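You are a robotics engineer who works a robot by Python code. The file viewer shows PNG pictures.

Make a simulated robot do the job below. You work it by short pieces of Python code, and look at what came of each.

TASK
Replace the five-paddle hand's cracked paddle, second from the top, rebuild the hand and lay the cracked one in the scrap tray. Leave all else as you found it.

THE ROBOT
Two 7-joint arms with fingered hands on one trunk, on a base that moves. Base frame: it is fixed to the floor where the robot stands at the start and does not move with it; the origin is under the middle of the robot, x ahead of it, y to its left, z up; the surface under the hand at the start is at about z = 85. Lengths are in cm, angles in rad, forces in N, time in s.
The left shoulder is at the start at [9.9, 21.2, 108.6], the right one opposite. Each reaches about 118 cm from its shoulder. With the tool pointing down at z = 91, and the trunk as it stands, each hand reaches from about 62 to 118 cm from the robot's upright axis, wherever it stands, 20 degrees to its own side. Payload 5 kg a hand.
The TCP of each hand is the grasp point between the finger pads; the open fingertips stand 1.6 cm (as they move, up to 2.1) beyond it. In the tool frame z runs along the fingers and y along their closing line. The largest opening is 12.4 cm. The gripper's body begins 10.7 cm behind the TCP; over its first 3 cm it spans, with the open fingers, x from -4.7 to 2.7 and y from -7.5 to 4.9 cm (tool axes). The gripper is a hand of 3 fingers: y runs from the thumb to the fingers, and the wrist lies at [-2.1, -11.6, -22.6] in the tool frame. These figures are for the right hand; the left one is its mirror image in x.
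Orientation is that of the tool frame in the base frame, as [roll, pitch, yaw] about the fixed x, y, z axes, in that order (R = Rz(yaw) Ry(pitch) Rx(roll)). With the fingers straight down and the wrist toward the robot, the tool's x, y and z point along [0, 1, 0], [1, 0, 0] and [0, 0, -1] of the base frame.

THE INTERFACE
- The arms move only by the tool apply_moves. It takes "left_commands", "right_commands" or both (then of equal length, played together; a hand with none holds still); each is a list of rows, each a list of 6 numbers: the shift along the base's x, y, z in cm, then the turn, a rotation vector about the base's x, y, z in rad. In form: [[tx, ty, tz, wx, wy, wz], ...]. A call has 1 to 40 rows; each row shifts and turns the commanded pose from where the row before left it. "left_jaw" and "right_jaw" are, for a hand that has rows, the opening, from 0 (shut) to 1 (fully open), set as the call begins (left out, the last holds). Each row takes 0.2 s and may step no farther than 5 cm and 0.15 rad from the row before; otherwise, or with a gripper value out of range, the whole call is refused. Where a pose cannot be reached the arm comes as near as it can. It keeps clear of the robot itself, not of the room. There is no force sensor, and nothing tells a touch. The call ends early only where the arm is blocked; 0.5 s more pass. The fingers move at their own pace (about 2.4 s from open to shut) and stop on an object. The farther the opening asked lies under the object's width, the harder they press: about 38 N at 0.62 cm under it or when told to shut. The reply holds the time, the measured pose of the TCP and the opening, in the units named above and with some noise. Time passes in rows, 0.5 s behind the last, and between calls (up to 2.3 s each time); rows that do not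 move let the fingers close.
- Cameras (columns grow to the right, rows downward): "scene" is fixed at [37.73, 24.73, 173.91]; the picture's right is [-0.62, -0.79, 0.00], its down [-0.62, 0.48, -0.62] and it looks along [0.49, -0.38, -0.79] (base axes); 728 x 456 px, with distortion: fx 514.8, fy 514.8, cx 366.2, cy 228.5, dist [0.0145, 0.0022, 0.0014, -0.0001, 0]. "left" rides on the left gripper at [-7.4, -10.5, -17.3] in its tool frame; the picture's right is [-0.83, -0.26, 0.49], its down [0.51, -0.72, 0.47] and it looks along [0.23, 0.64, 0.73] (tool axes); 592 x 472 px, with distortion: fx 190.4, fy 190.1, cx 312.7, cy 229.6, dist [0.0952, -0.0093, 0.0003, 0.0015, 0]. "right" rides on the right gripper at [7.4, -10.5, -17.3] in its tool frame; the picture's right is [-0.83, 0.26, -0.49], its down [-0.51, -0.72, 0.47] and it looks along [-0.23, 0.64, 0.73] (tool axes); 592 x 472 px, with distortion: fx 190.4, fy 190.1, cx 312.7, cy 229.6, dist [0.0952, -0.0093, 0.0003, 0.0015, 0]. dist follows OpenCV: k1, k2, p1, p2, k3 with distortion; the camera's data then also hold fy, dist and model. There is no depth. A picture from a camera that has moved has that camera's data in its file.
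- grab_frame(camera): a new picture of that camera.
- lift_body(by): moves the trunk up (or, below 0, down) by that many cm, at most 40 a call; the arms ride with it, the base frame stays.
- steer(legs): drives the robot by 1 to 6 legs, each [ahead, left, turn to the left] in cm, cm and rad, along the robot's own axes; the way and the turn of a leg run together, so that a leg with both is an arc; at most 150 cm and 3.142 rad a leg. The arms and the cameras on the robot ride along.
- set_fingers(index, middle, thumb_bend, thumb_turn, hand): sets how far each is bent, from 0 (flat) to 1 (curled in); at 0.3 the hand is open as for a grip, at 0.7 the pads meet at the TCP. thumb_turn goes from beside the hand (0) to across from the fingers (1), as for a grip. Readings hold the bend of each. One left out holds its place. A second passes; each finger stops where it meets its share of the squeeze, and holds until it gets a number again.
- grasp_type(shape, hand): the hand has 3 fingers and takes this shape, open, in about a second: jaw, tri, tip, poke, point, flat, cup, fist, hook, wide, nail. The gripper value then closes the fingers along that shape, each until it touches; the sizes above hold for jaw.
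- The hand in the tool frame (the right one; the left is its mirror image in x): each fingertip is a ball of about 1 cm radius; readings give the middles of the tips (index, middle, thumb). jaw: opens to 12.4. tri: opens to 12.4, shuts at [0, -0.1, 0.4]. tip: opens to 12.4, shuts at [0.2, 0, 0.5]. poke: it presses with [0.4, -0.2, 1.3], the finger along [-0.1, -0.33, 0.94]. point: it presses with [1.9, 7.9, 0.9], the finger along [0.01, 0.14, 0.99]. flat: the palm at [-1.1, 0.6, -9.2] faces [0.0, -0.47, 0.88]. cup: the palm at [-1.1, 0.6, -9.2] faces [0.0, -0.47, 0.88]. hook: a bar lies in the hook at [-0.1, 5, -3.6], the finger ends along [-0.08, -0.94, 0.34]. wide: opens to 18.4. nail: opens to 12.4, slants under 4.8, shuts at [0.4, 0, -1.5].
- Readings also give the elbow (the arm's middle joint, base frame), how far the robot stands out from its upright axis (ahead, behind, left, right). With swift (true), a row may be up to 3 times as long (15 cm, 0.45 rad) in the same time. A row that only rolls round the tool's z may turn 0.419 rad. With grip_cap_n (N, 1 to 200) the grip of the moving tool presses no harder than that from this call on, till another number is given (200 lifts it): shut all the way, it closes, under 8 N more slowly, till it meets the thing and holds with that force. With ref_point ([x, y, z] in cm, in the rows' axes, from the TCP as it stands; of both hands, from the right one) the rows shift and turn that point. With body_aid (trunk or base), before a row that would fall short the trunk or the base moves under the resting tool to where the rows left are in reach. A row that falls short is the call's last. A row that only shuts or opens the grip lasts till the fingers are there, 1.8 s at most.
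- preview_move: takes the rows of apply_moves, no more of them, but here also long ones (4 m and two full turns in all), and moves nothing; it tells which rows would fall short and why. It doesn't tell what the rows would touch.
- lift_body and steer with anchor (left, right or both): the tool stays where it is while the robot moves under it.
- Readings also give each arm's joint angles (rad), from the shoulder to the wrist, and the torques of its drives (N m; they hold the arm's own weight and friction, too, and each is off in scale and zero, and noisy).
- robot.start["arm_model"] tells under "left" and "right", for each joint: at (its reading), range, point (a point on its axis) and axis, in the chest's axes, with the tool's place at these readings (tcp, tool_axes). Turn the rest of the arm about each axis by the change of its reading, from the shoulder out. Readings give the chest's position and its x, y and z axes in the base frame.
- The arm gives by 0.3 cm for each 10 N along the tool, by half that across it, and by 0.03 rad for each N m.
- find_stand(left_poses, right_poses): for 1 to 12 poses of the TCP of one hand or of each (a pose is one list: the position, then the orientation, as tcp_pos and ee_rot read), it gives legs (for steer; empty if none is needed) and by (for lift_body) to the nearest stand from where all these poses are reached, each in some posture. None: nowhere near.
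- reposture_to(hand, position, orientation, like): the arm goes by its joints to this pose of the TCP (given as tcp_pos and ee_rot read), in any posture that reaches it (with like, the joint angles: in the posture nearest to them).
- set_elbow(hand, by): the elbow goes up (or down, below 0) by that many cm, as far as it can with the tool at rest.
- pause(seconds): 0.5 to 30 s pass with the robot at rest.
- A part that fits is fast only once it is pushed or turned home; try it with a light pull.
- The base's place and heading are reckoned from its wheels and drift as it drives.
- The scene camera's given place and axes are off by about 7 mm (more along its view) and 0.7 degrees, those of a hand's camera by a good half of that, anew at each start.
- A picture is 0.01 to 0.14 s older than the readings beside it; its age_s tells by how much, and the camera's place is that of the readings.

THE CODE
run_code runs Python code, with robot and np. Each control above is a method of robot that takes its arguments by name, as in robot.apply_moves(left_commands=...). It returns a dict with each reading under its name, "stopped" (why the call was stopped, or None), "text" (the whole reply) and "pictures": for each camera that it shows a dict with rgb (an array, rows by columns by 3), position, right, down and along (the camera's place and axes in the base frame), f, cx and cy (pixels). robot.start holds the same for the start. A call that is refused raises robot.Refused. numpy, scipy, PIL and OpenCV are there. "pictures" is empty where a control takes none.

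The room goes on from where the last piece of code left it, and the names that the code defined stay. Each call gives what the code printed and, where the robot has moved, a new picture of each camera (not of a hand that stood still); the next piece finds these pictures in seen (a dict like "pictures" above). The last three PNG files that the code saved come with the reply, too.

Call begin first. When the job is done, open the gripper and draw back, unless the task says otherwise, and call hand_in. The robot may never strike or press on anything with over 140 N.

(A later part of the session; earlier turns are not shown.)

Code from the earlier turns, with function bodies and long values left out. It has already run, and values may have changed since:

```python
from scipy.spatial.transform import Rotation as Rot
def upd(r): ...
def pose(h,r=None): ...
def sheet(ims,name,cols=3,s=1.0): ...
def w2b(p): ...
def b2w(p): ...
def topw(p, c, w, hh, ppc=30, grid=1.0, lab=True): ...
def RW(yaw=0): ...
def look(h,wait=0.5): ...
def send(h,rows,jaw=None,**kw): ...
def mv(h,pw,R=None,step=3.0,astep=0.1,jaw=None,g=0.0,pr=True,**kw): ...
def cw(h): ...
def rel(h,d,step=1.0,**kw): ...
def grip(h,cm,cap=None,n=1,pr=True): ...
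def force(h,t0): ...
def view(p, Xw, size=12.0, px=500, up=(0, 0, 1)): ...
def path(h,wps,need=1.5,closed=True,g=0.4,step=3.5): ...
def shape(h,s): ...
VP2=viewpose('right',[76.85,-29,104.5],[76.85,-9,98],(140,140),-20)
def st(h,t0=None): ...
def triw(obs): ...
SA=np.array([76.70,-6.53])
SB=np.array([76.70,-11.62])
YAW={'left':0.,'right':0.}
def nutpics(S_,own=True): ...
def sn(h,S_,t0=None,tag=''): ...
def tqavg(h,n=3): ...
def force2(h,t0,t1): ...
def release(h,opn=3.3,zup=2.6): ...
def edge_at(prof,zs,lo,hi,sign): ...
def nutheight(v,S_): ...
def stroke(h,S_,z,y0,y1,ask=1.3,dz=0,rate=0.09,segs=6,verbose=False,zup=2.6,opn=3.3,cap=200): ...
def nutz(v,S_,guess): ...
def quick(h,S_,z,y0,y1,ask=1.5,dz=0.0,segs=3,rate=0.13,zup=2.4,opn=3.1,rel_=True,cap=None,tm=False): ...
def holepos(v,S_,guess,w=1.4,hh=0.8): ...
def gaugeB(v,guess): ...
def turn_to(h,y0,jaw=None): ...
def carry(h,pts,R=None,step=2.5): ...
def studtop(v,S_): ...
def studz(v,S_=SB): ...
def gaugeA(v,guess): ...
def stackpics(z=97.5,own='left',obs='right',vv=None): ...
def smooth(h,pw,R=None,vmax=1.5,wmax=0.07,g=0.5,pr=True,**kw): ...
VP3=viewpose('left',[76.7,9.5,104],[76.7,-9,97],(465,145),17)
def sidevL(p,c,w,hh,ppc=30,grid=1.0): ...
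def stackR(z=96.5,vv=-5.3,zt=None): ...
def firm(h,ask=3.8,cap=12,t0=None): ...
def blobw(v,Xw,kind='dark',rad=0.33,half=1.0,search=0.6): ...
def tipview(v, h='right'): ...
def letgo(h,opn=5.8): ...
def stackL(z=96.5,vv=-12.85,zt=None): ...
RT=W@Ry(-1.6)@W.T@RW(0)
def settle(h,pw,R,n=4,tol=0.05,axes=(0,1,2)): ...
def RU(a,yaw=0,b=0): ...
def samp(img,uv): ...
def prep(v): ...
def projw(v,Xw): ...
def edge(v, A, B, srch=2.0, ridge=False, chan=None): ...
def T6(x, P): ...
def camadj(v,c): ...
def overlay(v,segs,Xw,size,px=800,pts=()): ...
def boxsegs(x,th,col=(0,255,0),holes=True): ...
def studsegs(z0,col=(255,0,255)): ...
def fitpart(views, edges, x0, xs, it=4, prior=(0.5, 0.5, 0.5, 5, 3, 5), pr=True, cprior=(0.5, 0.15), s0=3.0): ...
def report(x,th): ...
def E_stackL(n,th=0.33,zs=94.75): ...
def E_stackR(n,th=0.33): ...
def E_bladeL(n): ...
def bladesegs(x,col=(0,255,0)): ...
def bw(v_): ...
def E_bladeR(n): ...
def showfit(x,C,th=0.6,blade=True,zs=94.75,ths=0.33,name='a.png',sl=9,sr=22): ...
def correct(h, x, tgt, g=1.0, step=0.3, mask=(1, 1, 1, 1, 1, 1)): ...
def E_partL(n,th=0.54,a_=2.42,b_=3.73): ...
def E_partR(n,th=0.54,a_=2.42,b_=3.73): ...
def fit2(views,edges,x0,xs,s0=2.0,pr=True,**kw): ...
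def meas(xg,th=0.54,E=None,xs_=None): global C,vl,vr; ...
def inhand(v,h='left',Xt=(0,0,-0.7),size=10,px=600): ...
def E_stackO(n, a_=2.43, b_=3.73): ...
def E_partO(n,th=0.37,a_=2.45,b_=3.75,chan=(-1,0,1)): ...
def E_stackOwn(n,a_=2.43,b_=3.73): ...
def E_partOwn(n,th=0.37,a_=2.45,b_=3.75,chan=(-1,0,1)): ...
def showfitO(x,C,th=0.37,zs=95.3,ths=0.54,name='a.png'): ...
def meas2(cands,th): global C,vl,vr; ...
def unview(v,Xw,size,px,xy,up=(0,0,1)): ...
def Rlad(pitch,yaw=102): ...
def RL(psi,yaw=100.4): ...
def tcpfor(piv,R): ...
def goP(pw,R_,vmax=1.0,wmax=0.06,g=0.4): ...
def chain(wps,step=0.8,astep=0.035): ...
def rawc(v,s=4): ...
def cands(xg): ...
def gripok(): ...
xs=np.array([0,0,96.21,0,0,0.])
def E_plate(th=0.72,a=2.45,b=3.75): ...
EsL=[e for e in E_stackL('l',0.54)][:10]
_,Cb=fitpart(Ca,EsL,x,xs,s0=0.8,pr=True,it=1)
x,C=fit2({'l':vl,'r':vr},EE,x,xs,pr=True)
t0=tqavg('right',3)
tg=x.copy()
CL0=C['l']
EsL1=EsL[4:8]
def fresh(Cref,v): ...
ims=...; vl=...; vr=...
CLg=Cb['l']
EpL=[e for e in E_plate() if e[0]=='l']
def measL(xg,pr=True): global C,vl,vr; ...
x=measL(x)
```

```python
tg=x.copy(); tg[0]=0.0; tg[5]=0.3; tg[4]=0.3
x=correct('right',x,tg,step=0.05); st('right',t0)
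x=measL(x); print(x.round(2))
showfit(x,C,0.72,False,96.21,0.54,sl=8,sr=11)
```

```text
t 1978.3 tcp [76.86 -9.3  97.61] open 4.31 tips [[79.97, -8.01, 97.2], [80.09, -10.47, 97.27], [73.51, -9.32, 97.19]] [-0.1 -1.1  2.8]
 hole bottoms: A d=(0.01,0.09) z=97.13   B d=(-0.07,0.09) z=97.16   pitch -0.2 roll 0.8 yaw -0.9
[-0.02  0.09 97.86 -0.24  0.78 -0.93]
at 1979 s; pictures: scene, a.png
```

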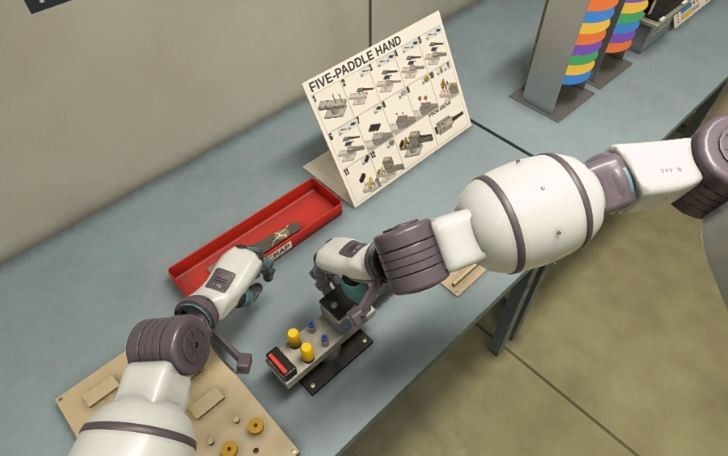

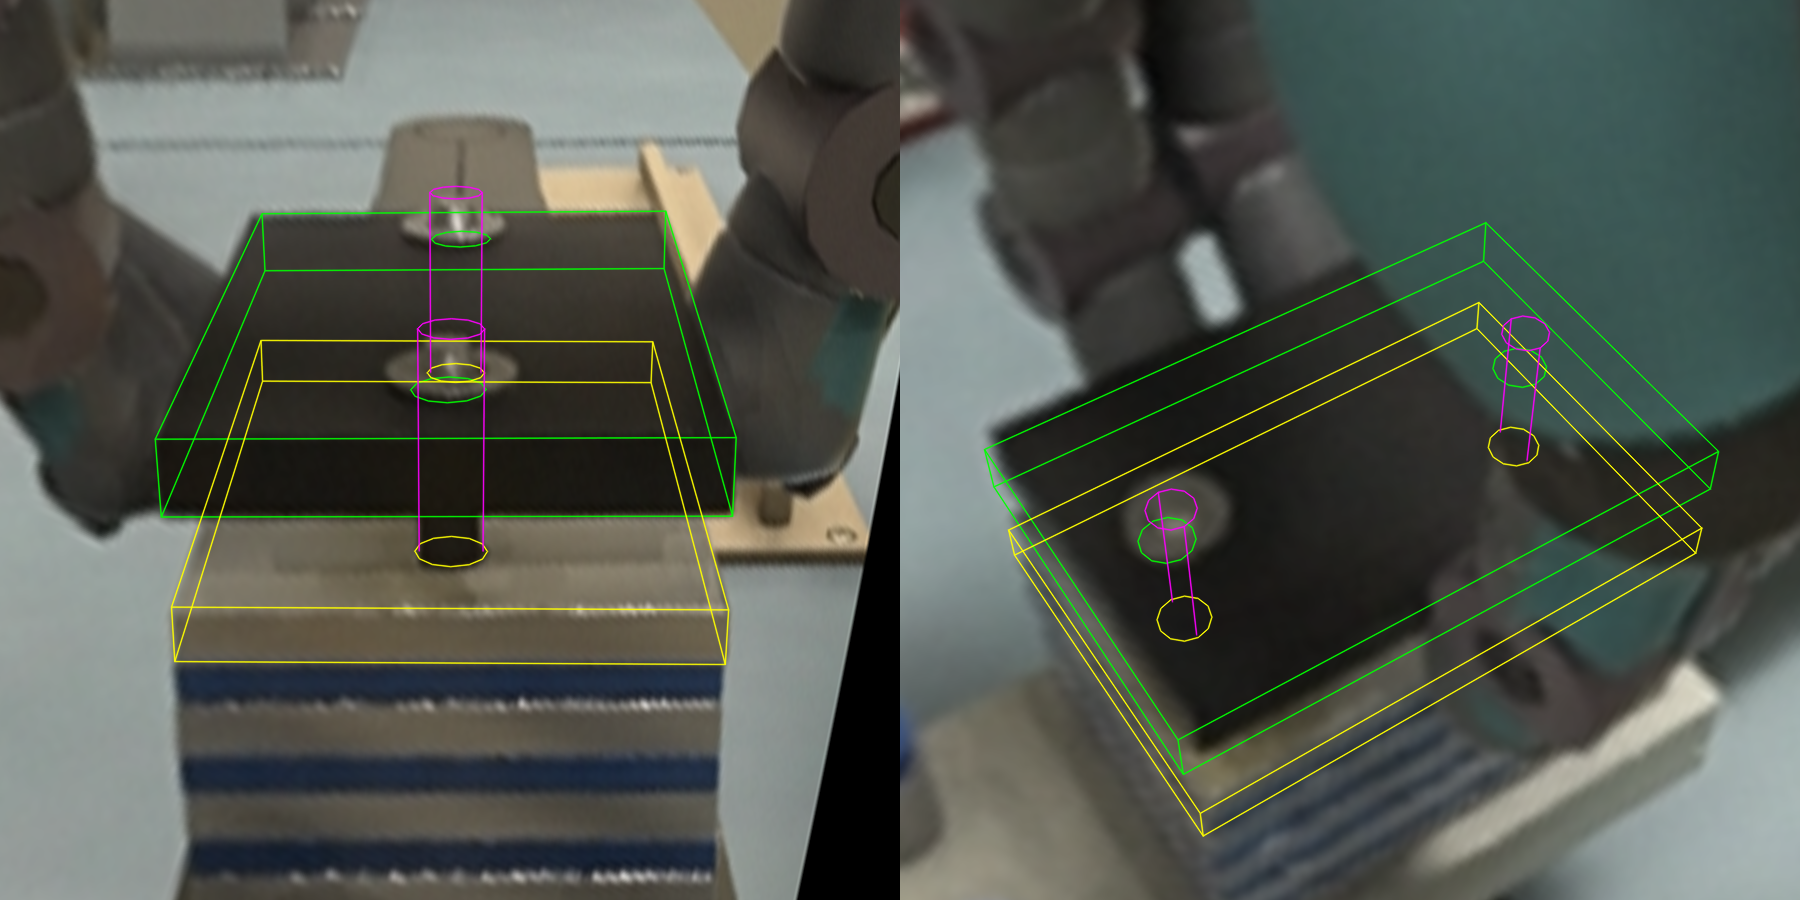

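```python
c0=cw('right').copy()
for dv in (0.06,0.12,0.18,0.06,-0.03,-0.1,-0.17,-0.24):
    mv('right',c0+[0,dv,0],None,step=0.05,pr=False); 
    x=measL(x,False); f=force('right',t0); print(dv,b2w(pose('right')[0]).round(2),f,x.round(2))
    if x[2]<97.8 or abs(x[3]+0.24)>0.8: break
showfit(x,C,0.72,False,96.21,0.54,sl=8,sr=11)
```

```text
0.06 [76.84 -9.26 97.6 ] [ 1.  -2.5  3. ] [-0.02  0.11 97.87 -0.24  0.9  -0.56]
0.12 [76.84 -9.26 97.6 ] [ 1.3 -2.3  2.8] [-0.02  0.11 97.87 -0.23  0.89 -0.58]
0.18 [76.93 -9.06 97.6 ] [ 0.4 -4.   3.1] [-0.02  0.11 97.88 -0.31  1.06 -0.63]
0.06 [76.92 -9.09 97.6 ] [ 0.5 -1.3  3.3] [-0.02  0.06 97.85 -0.26  1.06 -0.41]
-0.03 [76.91 -9.31 97.53] [-0.5 -0.3  3.4] [-0.02  0.06 97.85 -0.22  0.87 -0.74]
-0.1 [76.91 -9.31 97.53] [-0.2 -0.2  3.3] [-0.02  0.09 97.86 -0.19  0.87 -0.74]
-0.17 [76.88 -9.24 97.55] [1.1 0.2 3.5] [-0.02  0.09 97.87 -0.14  0.59 -0.1 ]
-0.24 [76.9  -9.29 97.45] [ 1.   1.4 -1.1] [-0.06 -0.01 97.68 -0.42  0.44 -1.  ]
at 1988 s; pictures: scene, a.png
```

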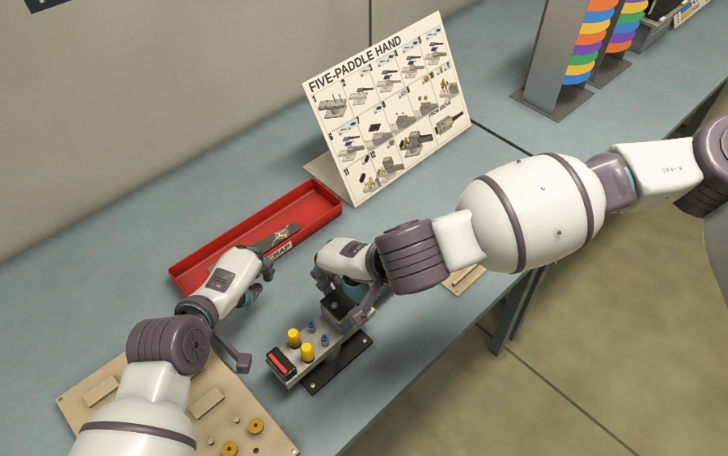

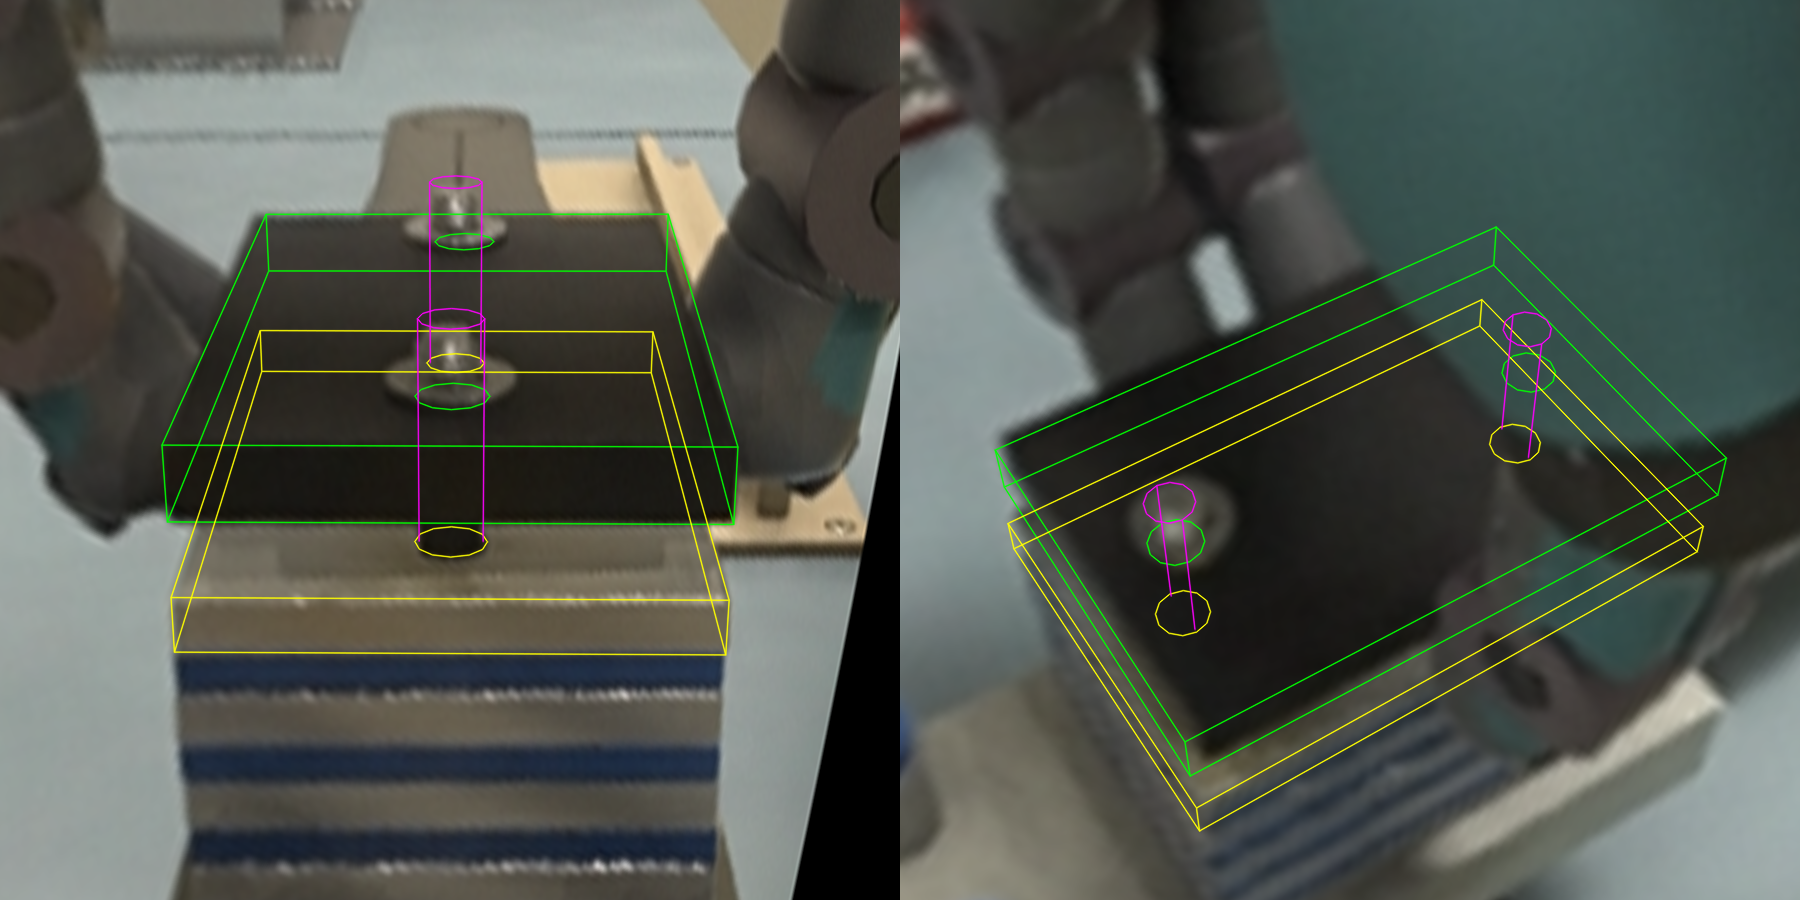

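```python
rel('right',[0,0.05,-0.1],step=0.05,pr=False)
ims=[]
for i in range(6):
    rel('right',[0,0,-0.17],step=0.06,pr=False)
    x=measL(x+np.array([0,0,-0.17-(0.1 if i==0 else 0),0,0,0]),False); f=force('right',t0); print(b2w(pose('right')[0]).round(2),f,x.round(2))
    if f[2]>2.5: break
sheet([view(C['l'],[76.7,-7,97.0],7,900),view(C['r'],[76.7,-7,97.0],8,900)],'b.png',2)
```

```text
[76.93 -9.26 97.27] [ 0.2 -0.1  0.2] [-0.12  0.01 97.44 -0.69  0.68 -1.64]
[76.92 -9.2  97.09] [1.1 0.6 0.5] [-0.15  0.02 97.31 -0.35  0.81 -2.19]
[76.91 -9.24 97.16] [ 0.9 -0.2  5.7] [-0.08 -0.02 96.95 -0.    1.09 -1.18]
at 1993 s; pictures: scene, right, b.png
```

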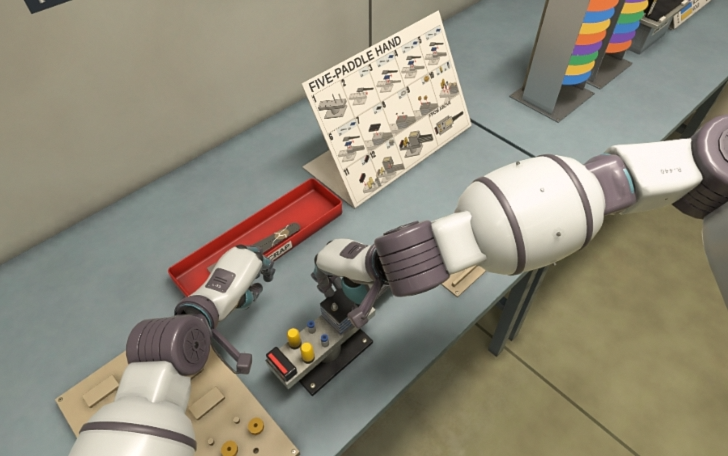

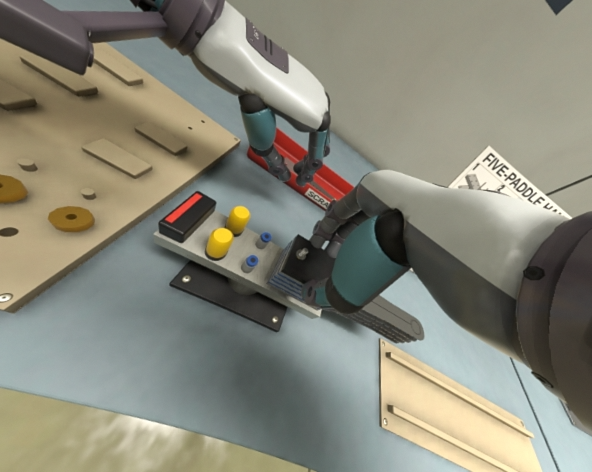

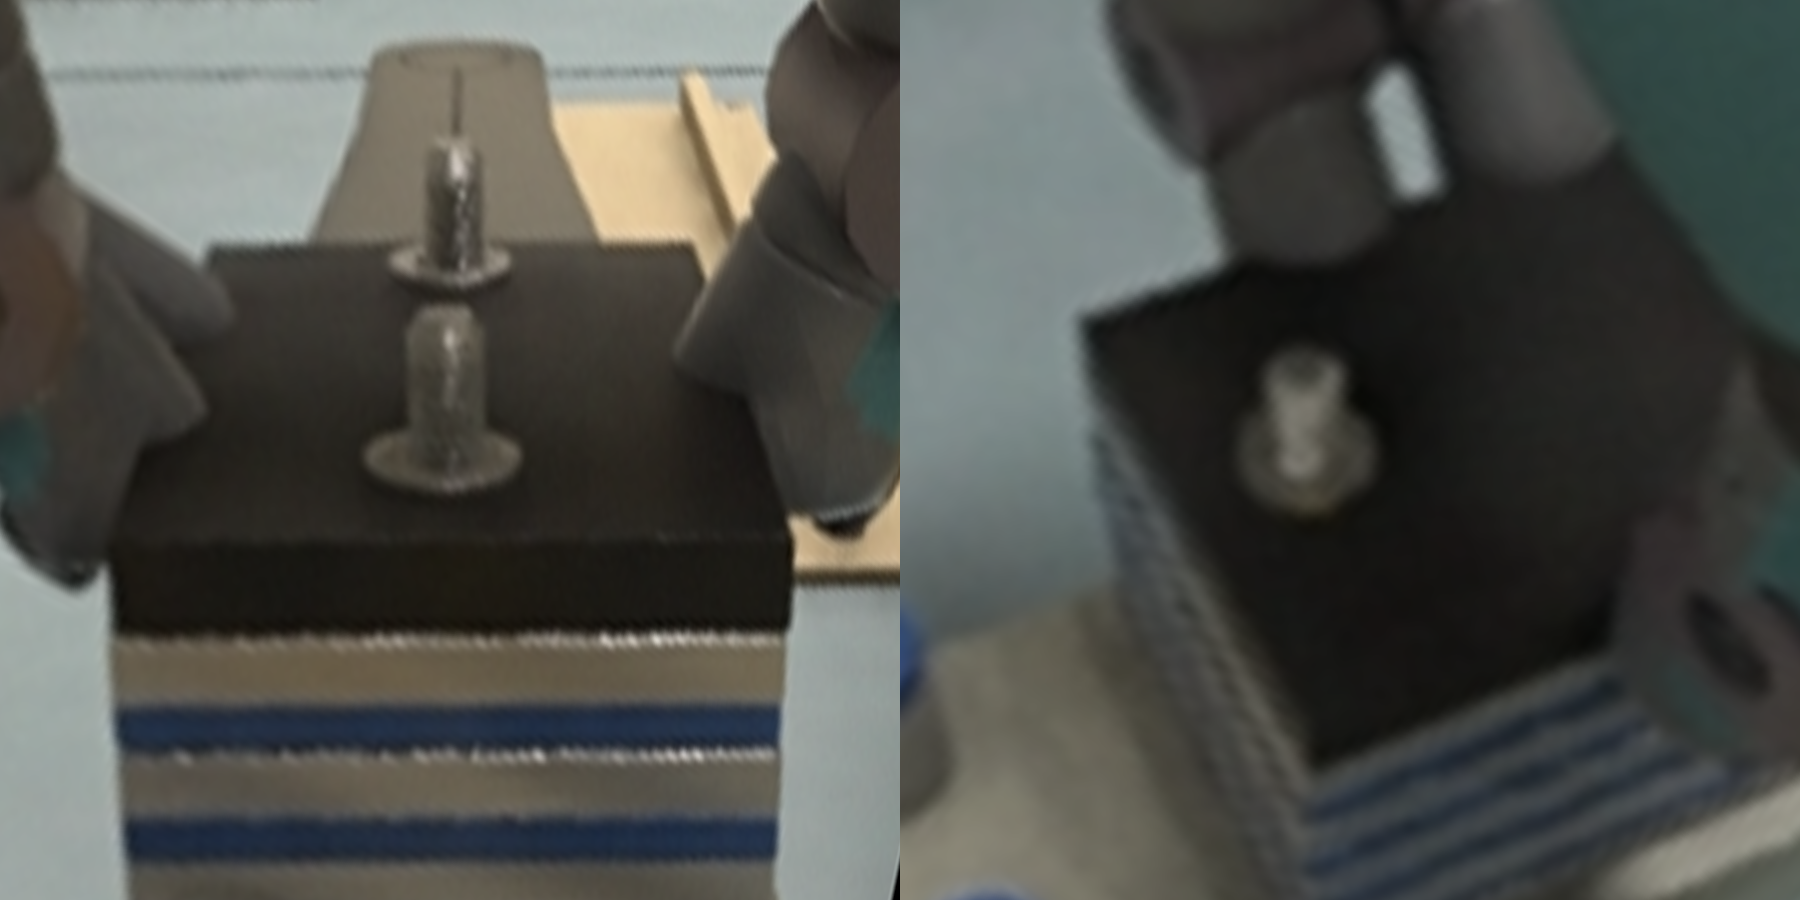

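```python
rel('right',[0,0,0.15],step=0.08,pr=False)
for cap in (8,2):
    send('right',[[0]*6]*2,grip_cap_n=cap); upd(robot.pause(seconds=0.5))
grip('right',6.2,cap=200,pr=False); st('right',t0)
rel('right',[0,0,5],step=1.0)
vr=look('right',0.5); vl=look('left',0)
vlf=fresh(CLg,vl)
sheet([view(vlf,[76.7,-8,97.2],5,900),view(vr,[76.7,-9,97.0],9,900)],'b.png',2)
sheet([sidevL(vlf,[76.7,SA[1],97.3],4,4,200,grid=0.5),sidevL(vlf,[76.7,SB[1],97.3],4,4,200,grid=0.5)],'a.png',2)
```

```text
t 1997.6 tcp [76.99 -9.23 97.09] open 6.12 tips [[80.99, -7.98, 96.77], [81.01, -10.39, 96.7], [72.87, -9.28, 96.51]] [1.  0.7 0.1]
right t 1999.2 W [ 76.9   -9.33 102.17] rv [-1.07 -1.88  0.98] open 6.15 stop None
at 2000 s; pictures: scene, right, b.png, a.png
```

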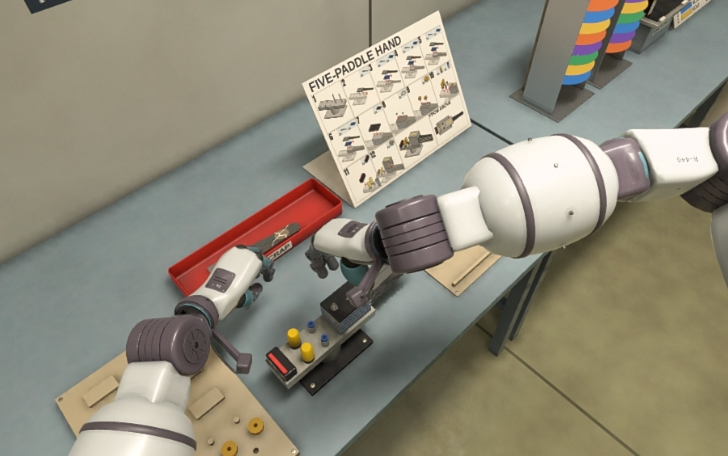

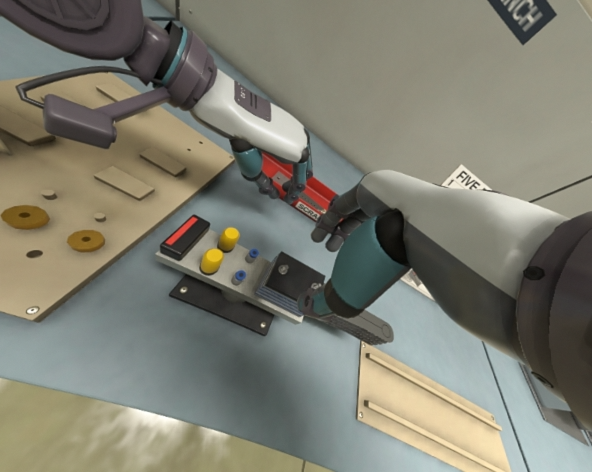

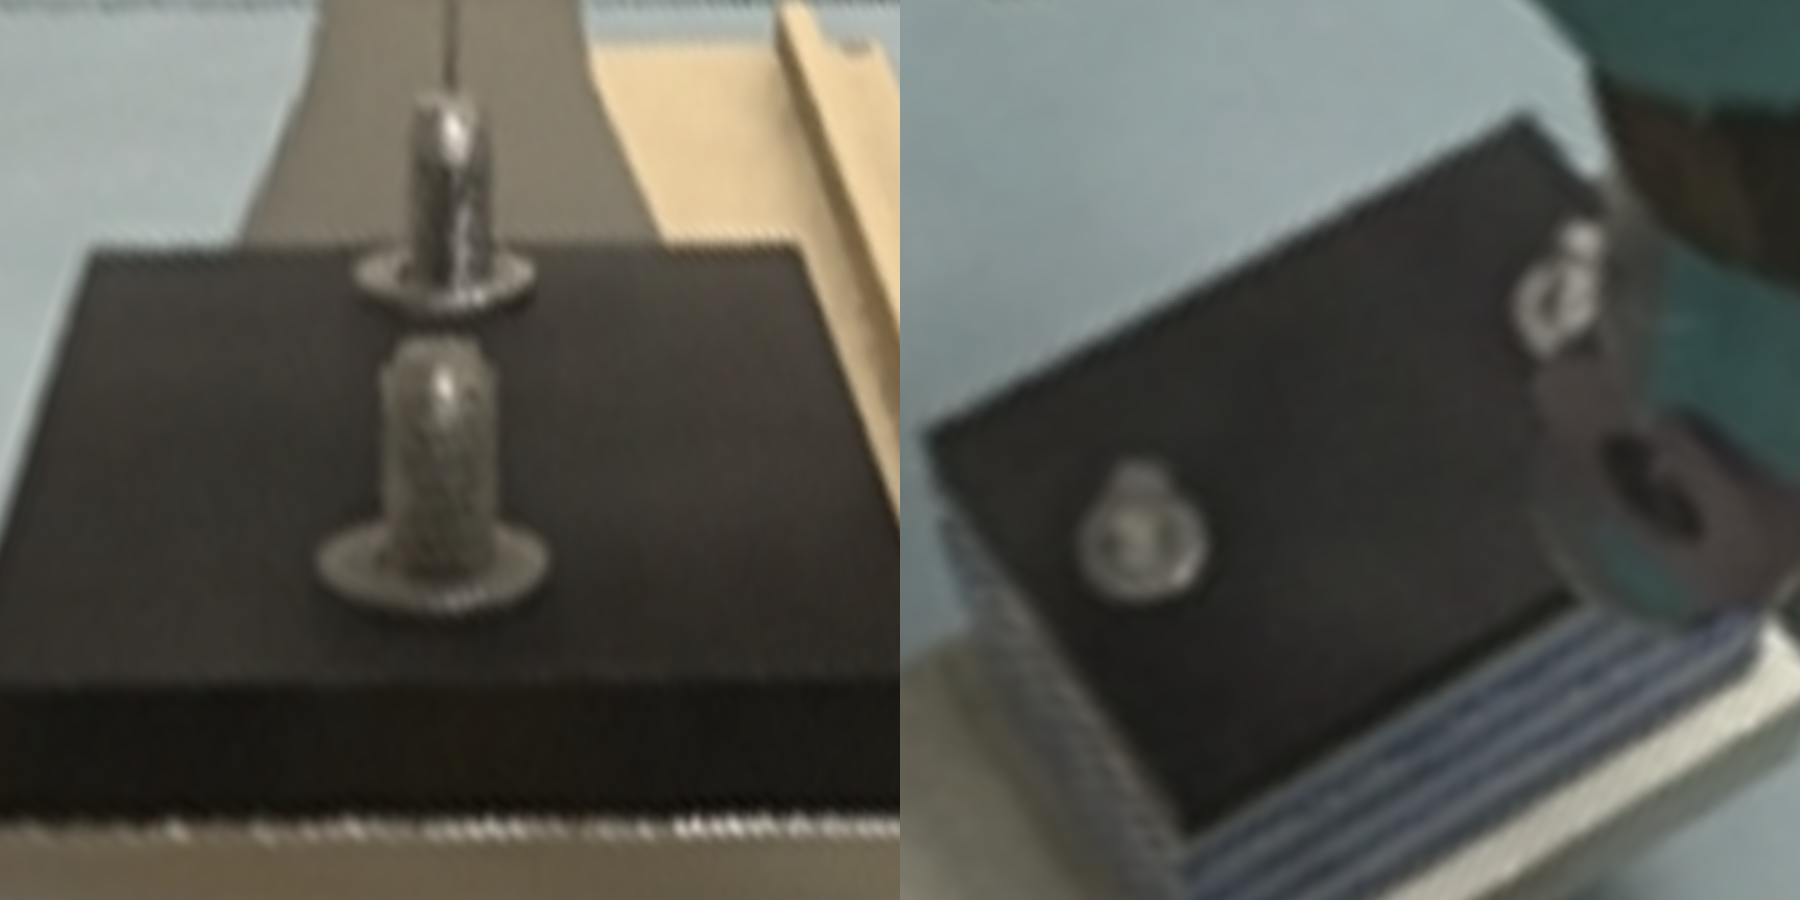

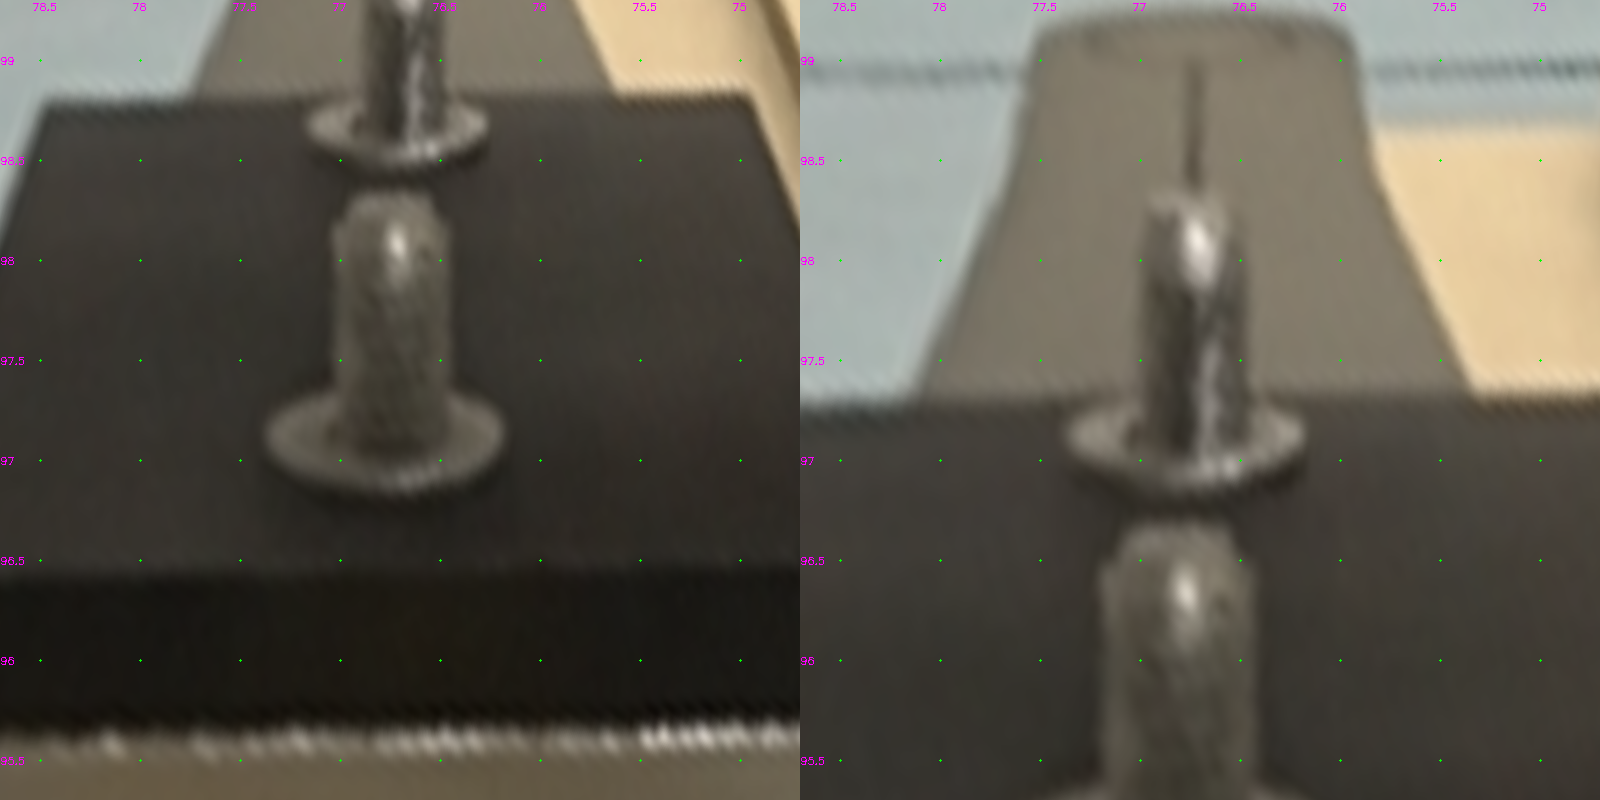

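```python
rel('right',[0,0,6],step=2.0,pr=False)
grip('right',0.0,cap=200,pr=False)
print(b2w(VP2[0]),b2w(VP3[0]))
ok=path('right',[(VP2[0]+w2b([-3,-8,12]),VP2[1]),VP2]); print(ok)
vr=look('right'); vl=look('left',0)
sheet([view(vr,[76.7,-11,96.5],9,900),view(vl,[76.7,-7,96.5],9,900)],'b.png',2)
```

```text
[ 94.454 -17.102  97.251] [91.629 -1.172 94.947]
clear room 5.5 other arm 5.0
right t 2009.9 W [ 94.72 -17.13  97.13] rv [ 11.98 -34.08  58.14] open 0.0 stop None
True
at 2012 s; pictures: scene, right, b.png
```

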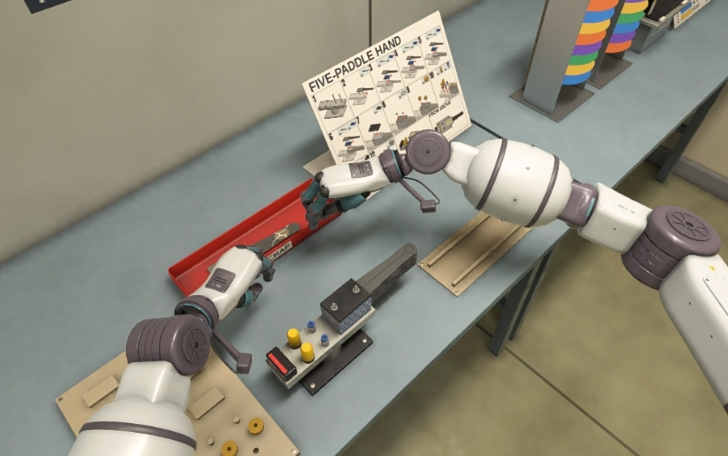

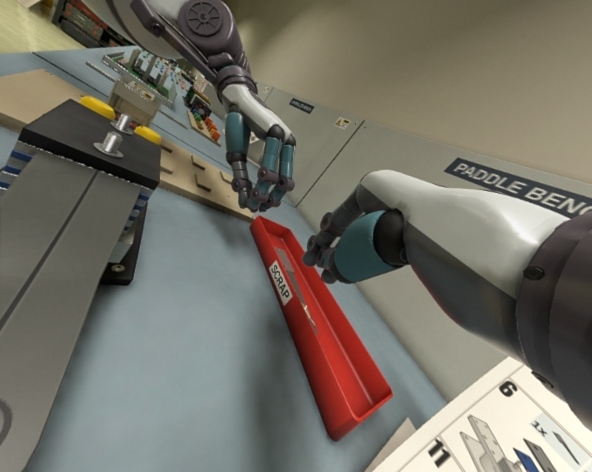

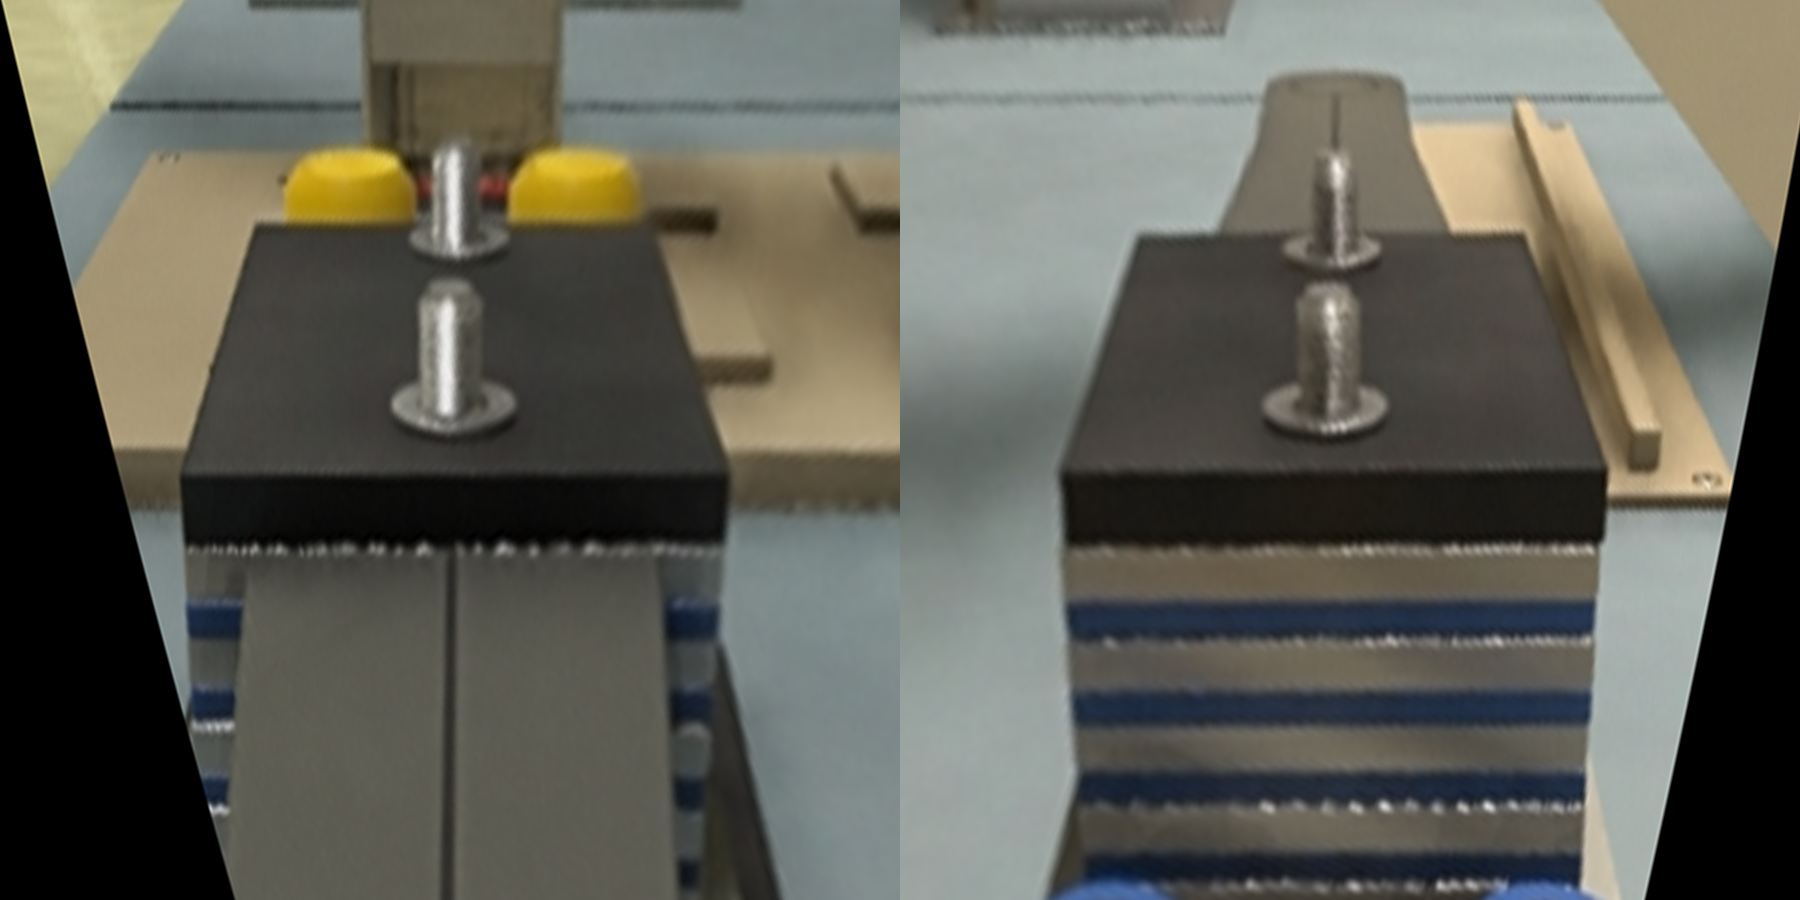

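```python
VS0=vr
ok=path('left',[(VP3[0]+np.array([0,2,10]),VP3[1]),(w2b([73.5,16,102]),RW(0))]); print(ok)
YAW['left']=0
grip('left',3.6,cap=200,pr=False)
smooth('left',[73.5,14.3,93.5],RW(0))
vl=look('left'); vr=look('right',0)
sheet([topw(vl,[74,16.5,87.9],12,10,80,grid=1)],'b.png',1)
st('left')
```

```text
clear room 4.8 other arm 6.9
left t 2018.8 W [ 73.48  16.18 102.17] rv [ 0.11 -0.26  0.04] open 0.41 stop None
True
left t 2024.0 W [73.57 14.29 93.74] rv [-0.17  0.09 -0.02] open 3.56 stop None
  t 2024.8 tcp [73.58 14.3  93.74] open 3.56 tips [[76.27, 13.03, 93.28], [76.3, 15.59, 93.23], [70.63, 14.28, 93.43]]
at 2026 s; pictures: scene, left, b.png
```

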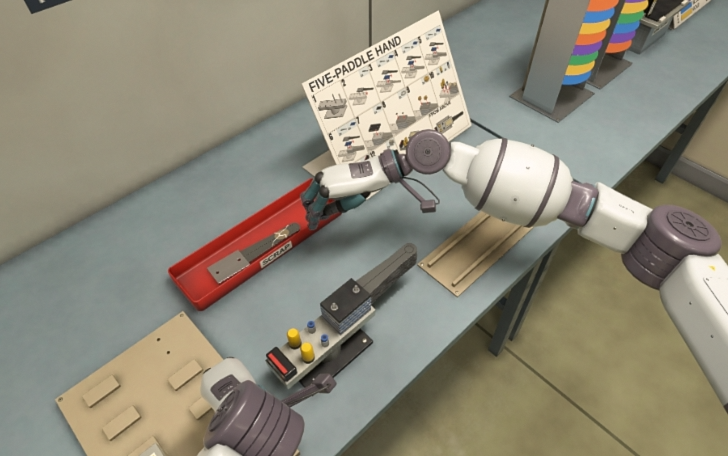

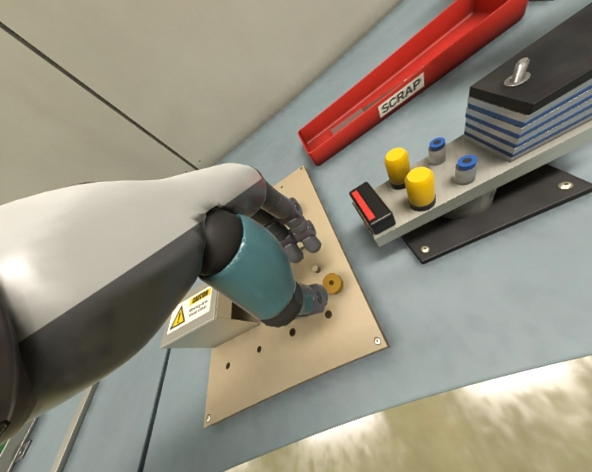

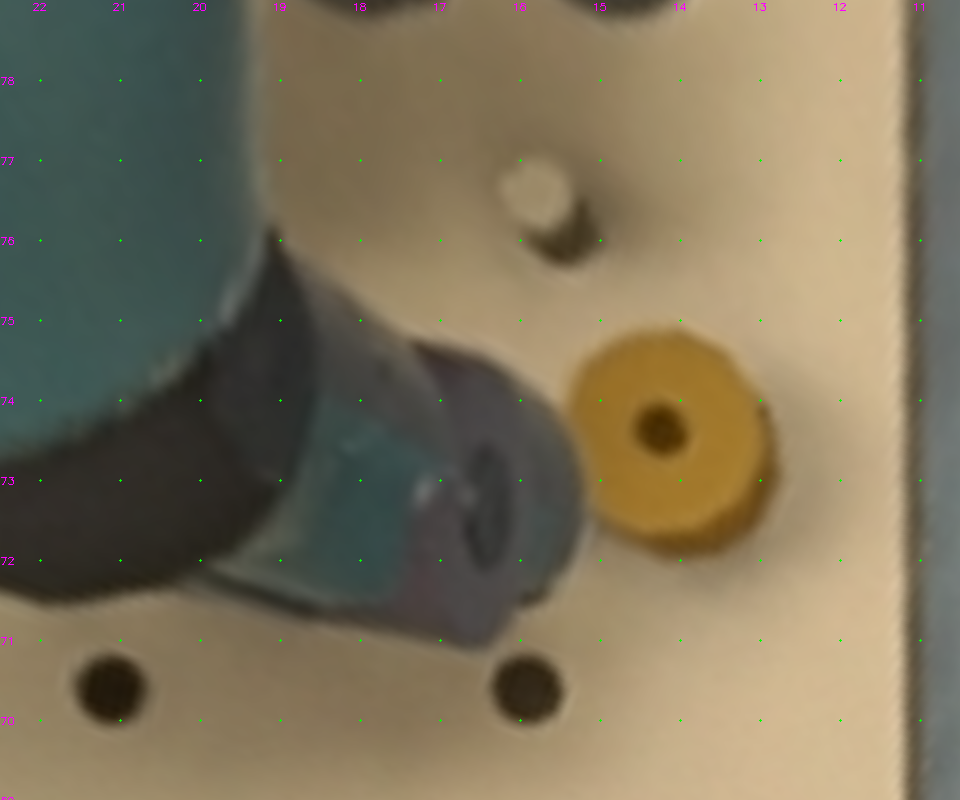

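```python
def RTy(y): return Rot.from_rotvec([0,0,np.radians(y)]).as_matrix()@RT
print(np.degrees(Rot.from_matrix(RTy(-45)@RW(-45).T).as_rotvec()))
N1=np.array([73.63,14.24])
smooth('left',[*N1,91.5],RTy(-45),wmax=0.12); YAW['left']=-45
grip('left',3.4,pr=False)
smooth('left',[*N1,89.3],RTy(-45)); settle('left',[*N1,89.3],RTy(-45))
t0=tqavg('left',2); st('left',t0)
vl=look('left'); 
sheet([topw(vl,[*N1,87.9],9,9,80,grid=1),view(vl,[*N1,87.9],9,720)],'b.png',2)
```

```text
[-1.013 -1.238 -0.   ]
left t 2031.2 W [73.58 14.25 91.35] rv [ -0.52  -1.73 -44.82] open 3.56 stop None
left t 2034.0 W [73.63 14.22 89.42] rv [ -0.52  -1.73 -44.82] open 3.43 stop None
  t 2039.9 tcp [73.71 14.25 89.29] open 3.43 tips [[74.61, 11.46, 88.89], [76.56, 13.24, 88.88], [71.75, 16.25, 88.88]] [ 1.5 -0.8 -1.4]
at 2041 s; pictures: scene, left, b.png
```

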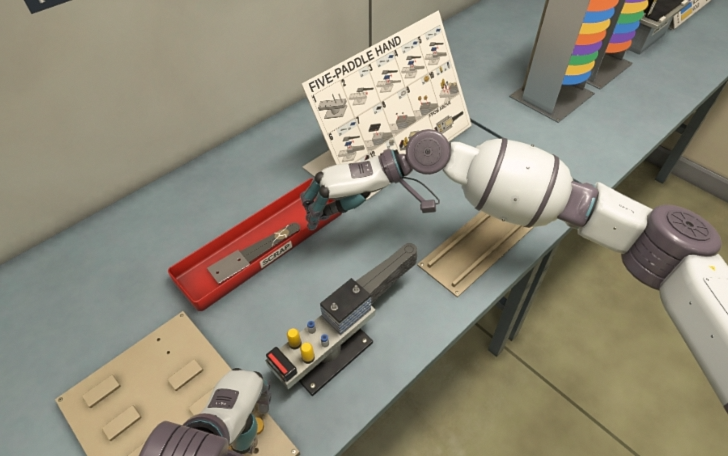

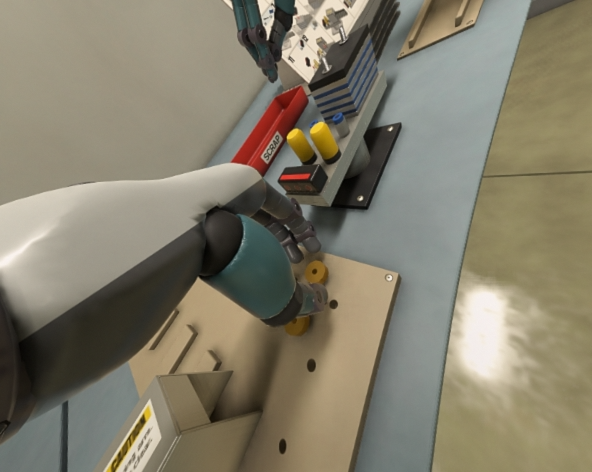

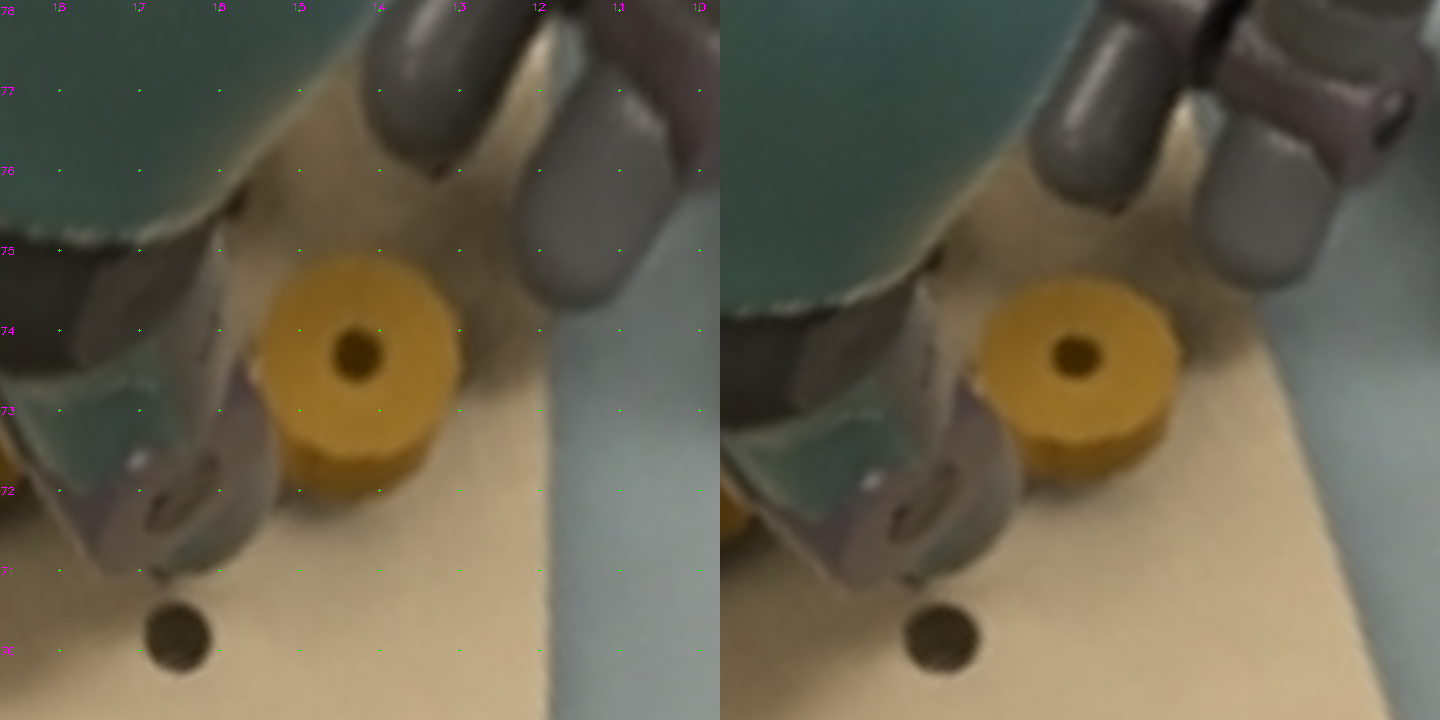

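```python
t0=tqavg('left',2)
N1=np.array([73.66,14.27])
mv('left',cw('left')+[0,0.02,-0.6],None,step=0.3,pr=False); upd(robot.pause(seconds=0.5)); st('left',t0)
for i in range(3):
    z=b2w(pose('left')[0])[2]
    if z<88.33 or force('left',t0)[2]>2.0: break
    rel('left',[0,0,max(-0.2,88.27-z)],step=0.1,pr=False); upd(robot.pause(seconds=0.5)); st('left',t0)
grip('left',1.55,cap=4,pr=False); st('left',t0)
upd(robot.pause(seconds=0.5)); st('left',t0)
vl=look('left'); 
sheet([topw(vl,[*N1,87.9],9,9,80,grid=1),view(vl,[*N1,87.9],9,720)],'b.png',2)
```

```text
t 2047.0 tcp [73.53 14.24 88.75] open 3.43 tips [[74.43, 11.45, 88.35], [76.38, 13.23, 88.34], [71.57, 16.24, 88.34]] [-0.6  0.1 -1.3]
  t 2049.1 tcp [73.6  14.21 88.5 ] open 3.43 tips [[74.5, 11.43, 88.1], [76.44, 13.2, 88.09], [71.64, 16.21, 88.09]] [-2.2  1.8 -0.3]
  t 2051.1 tcp [73.71 14.27 88.31] open 3.43 tips [[74.61, 11.48, 87.91], [76.56, 13.26, 87.9], [71.76, 16.27, 87.9]] [ 1.4  1.  -1.9]
  t 2052.5 tcp [73.72 14.27 88.31] open 1.96 tips [[74.18, 12.23, 87.91], [75.9, 13.99, 88.0], [72.17, 15.78, 87.92]] [ 0.9 -1.3 -1.6]
  t 2053.3 tcp [73.71 14.27 88.31] open 1.96 tips [[74.17, 12.23, 87.91], [75.89, 13.99, 88.0], [72.16, 15.79, 87.92]] [-0.3  1.1 -0.4]
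at 2055 s; pictures: scene, left, b.png
```

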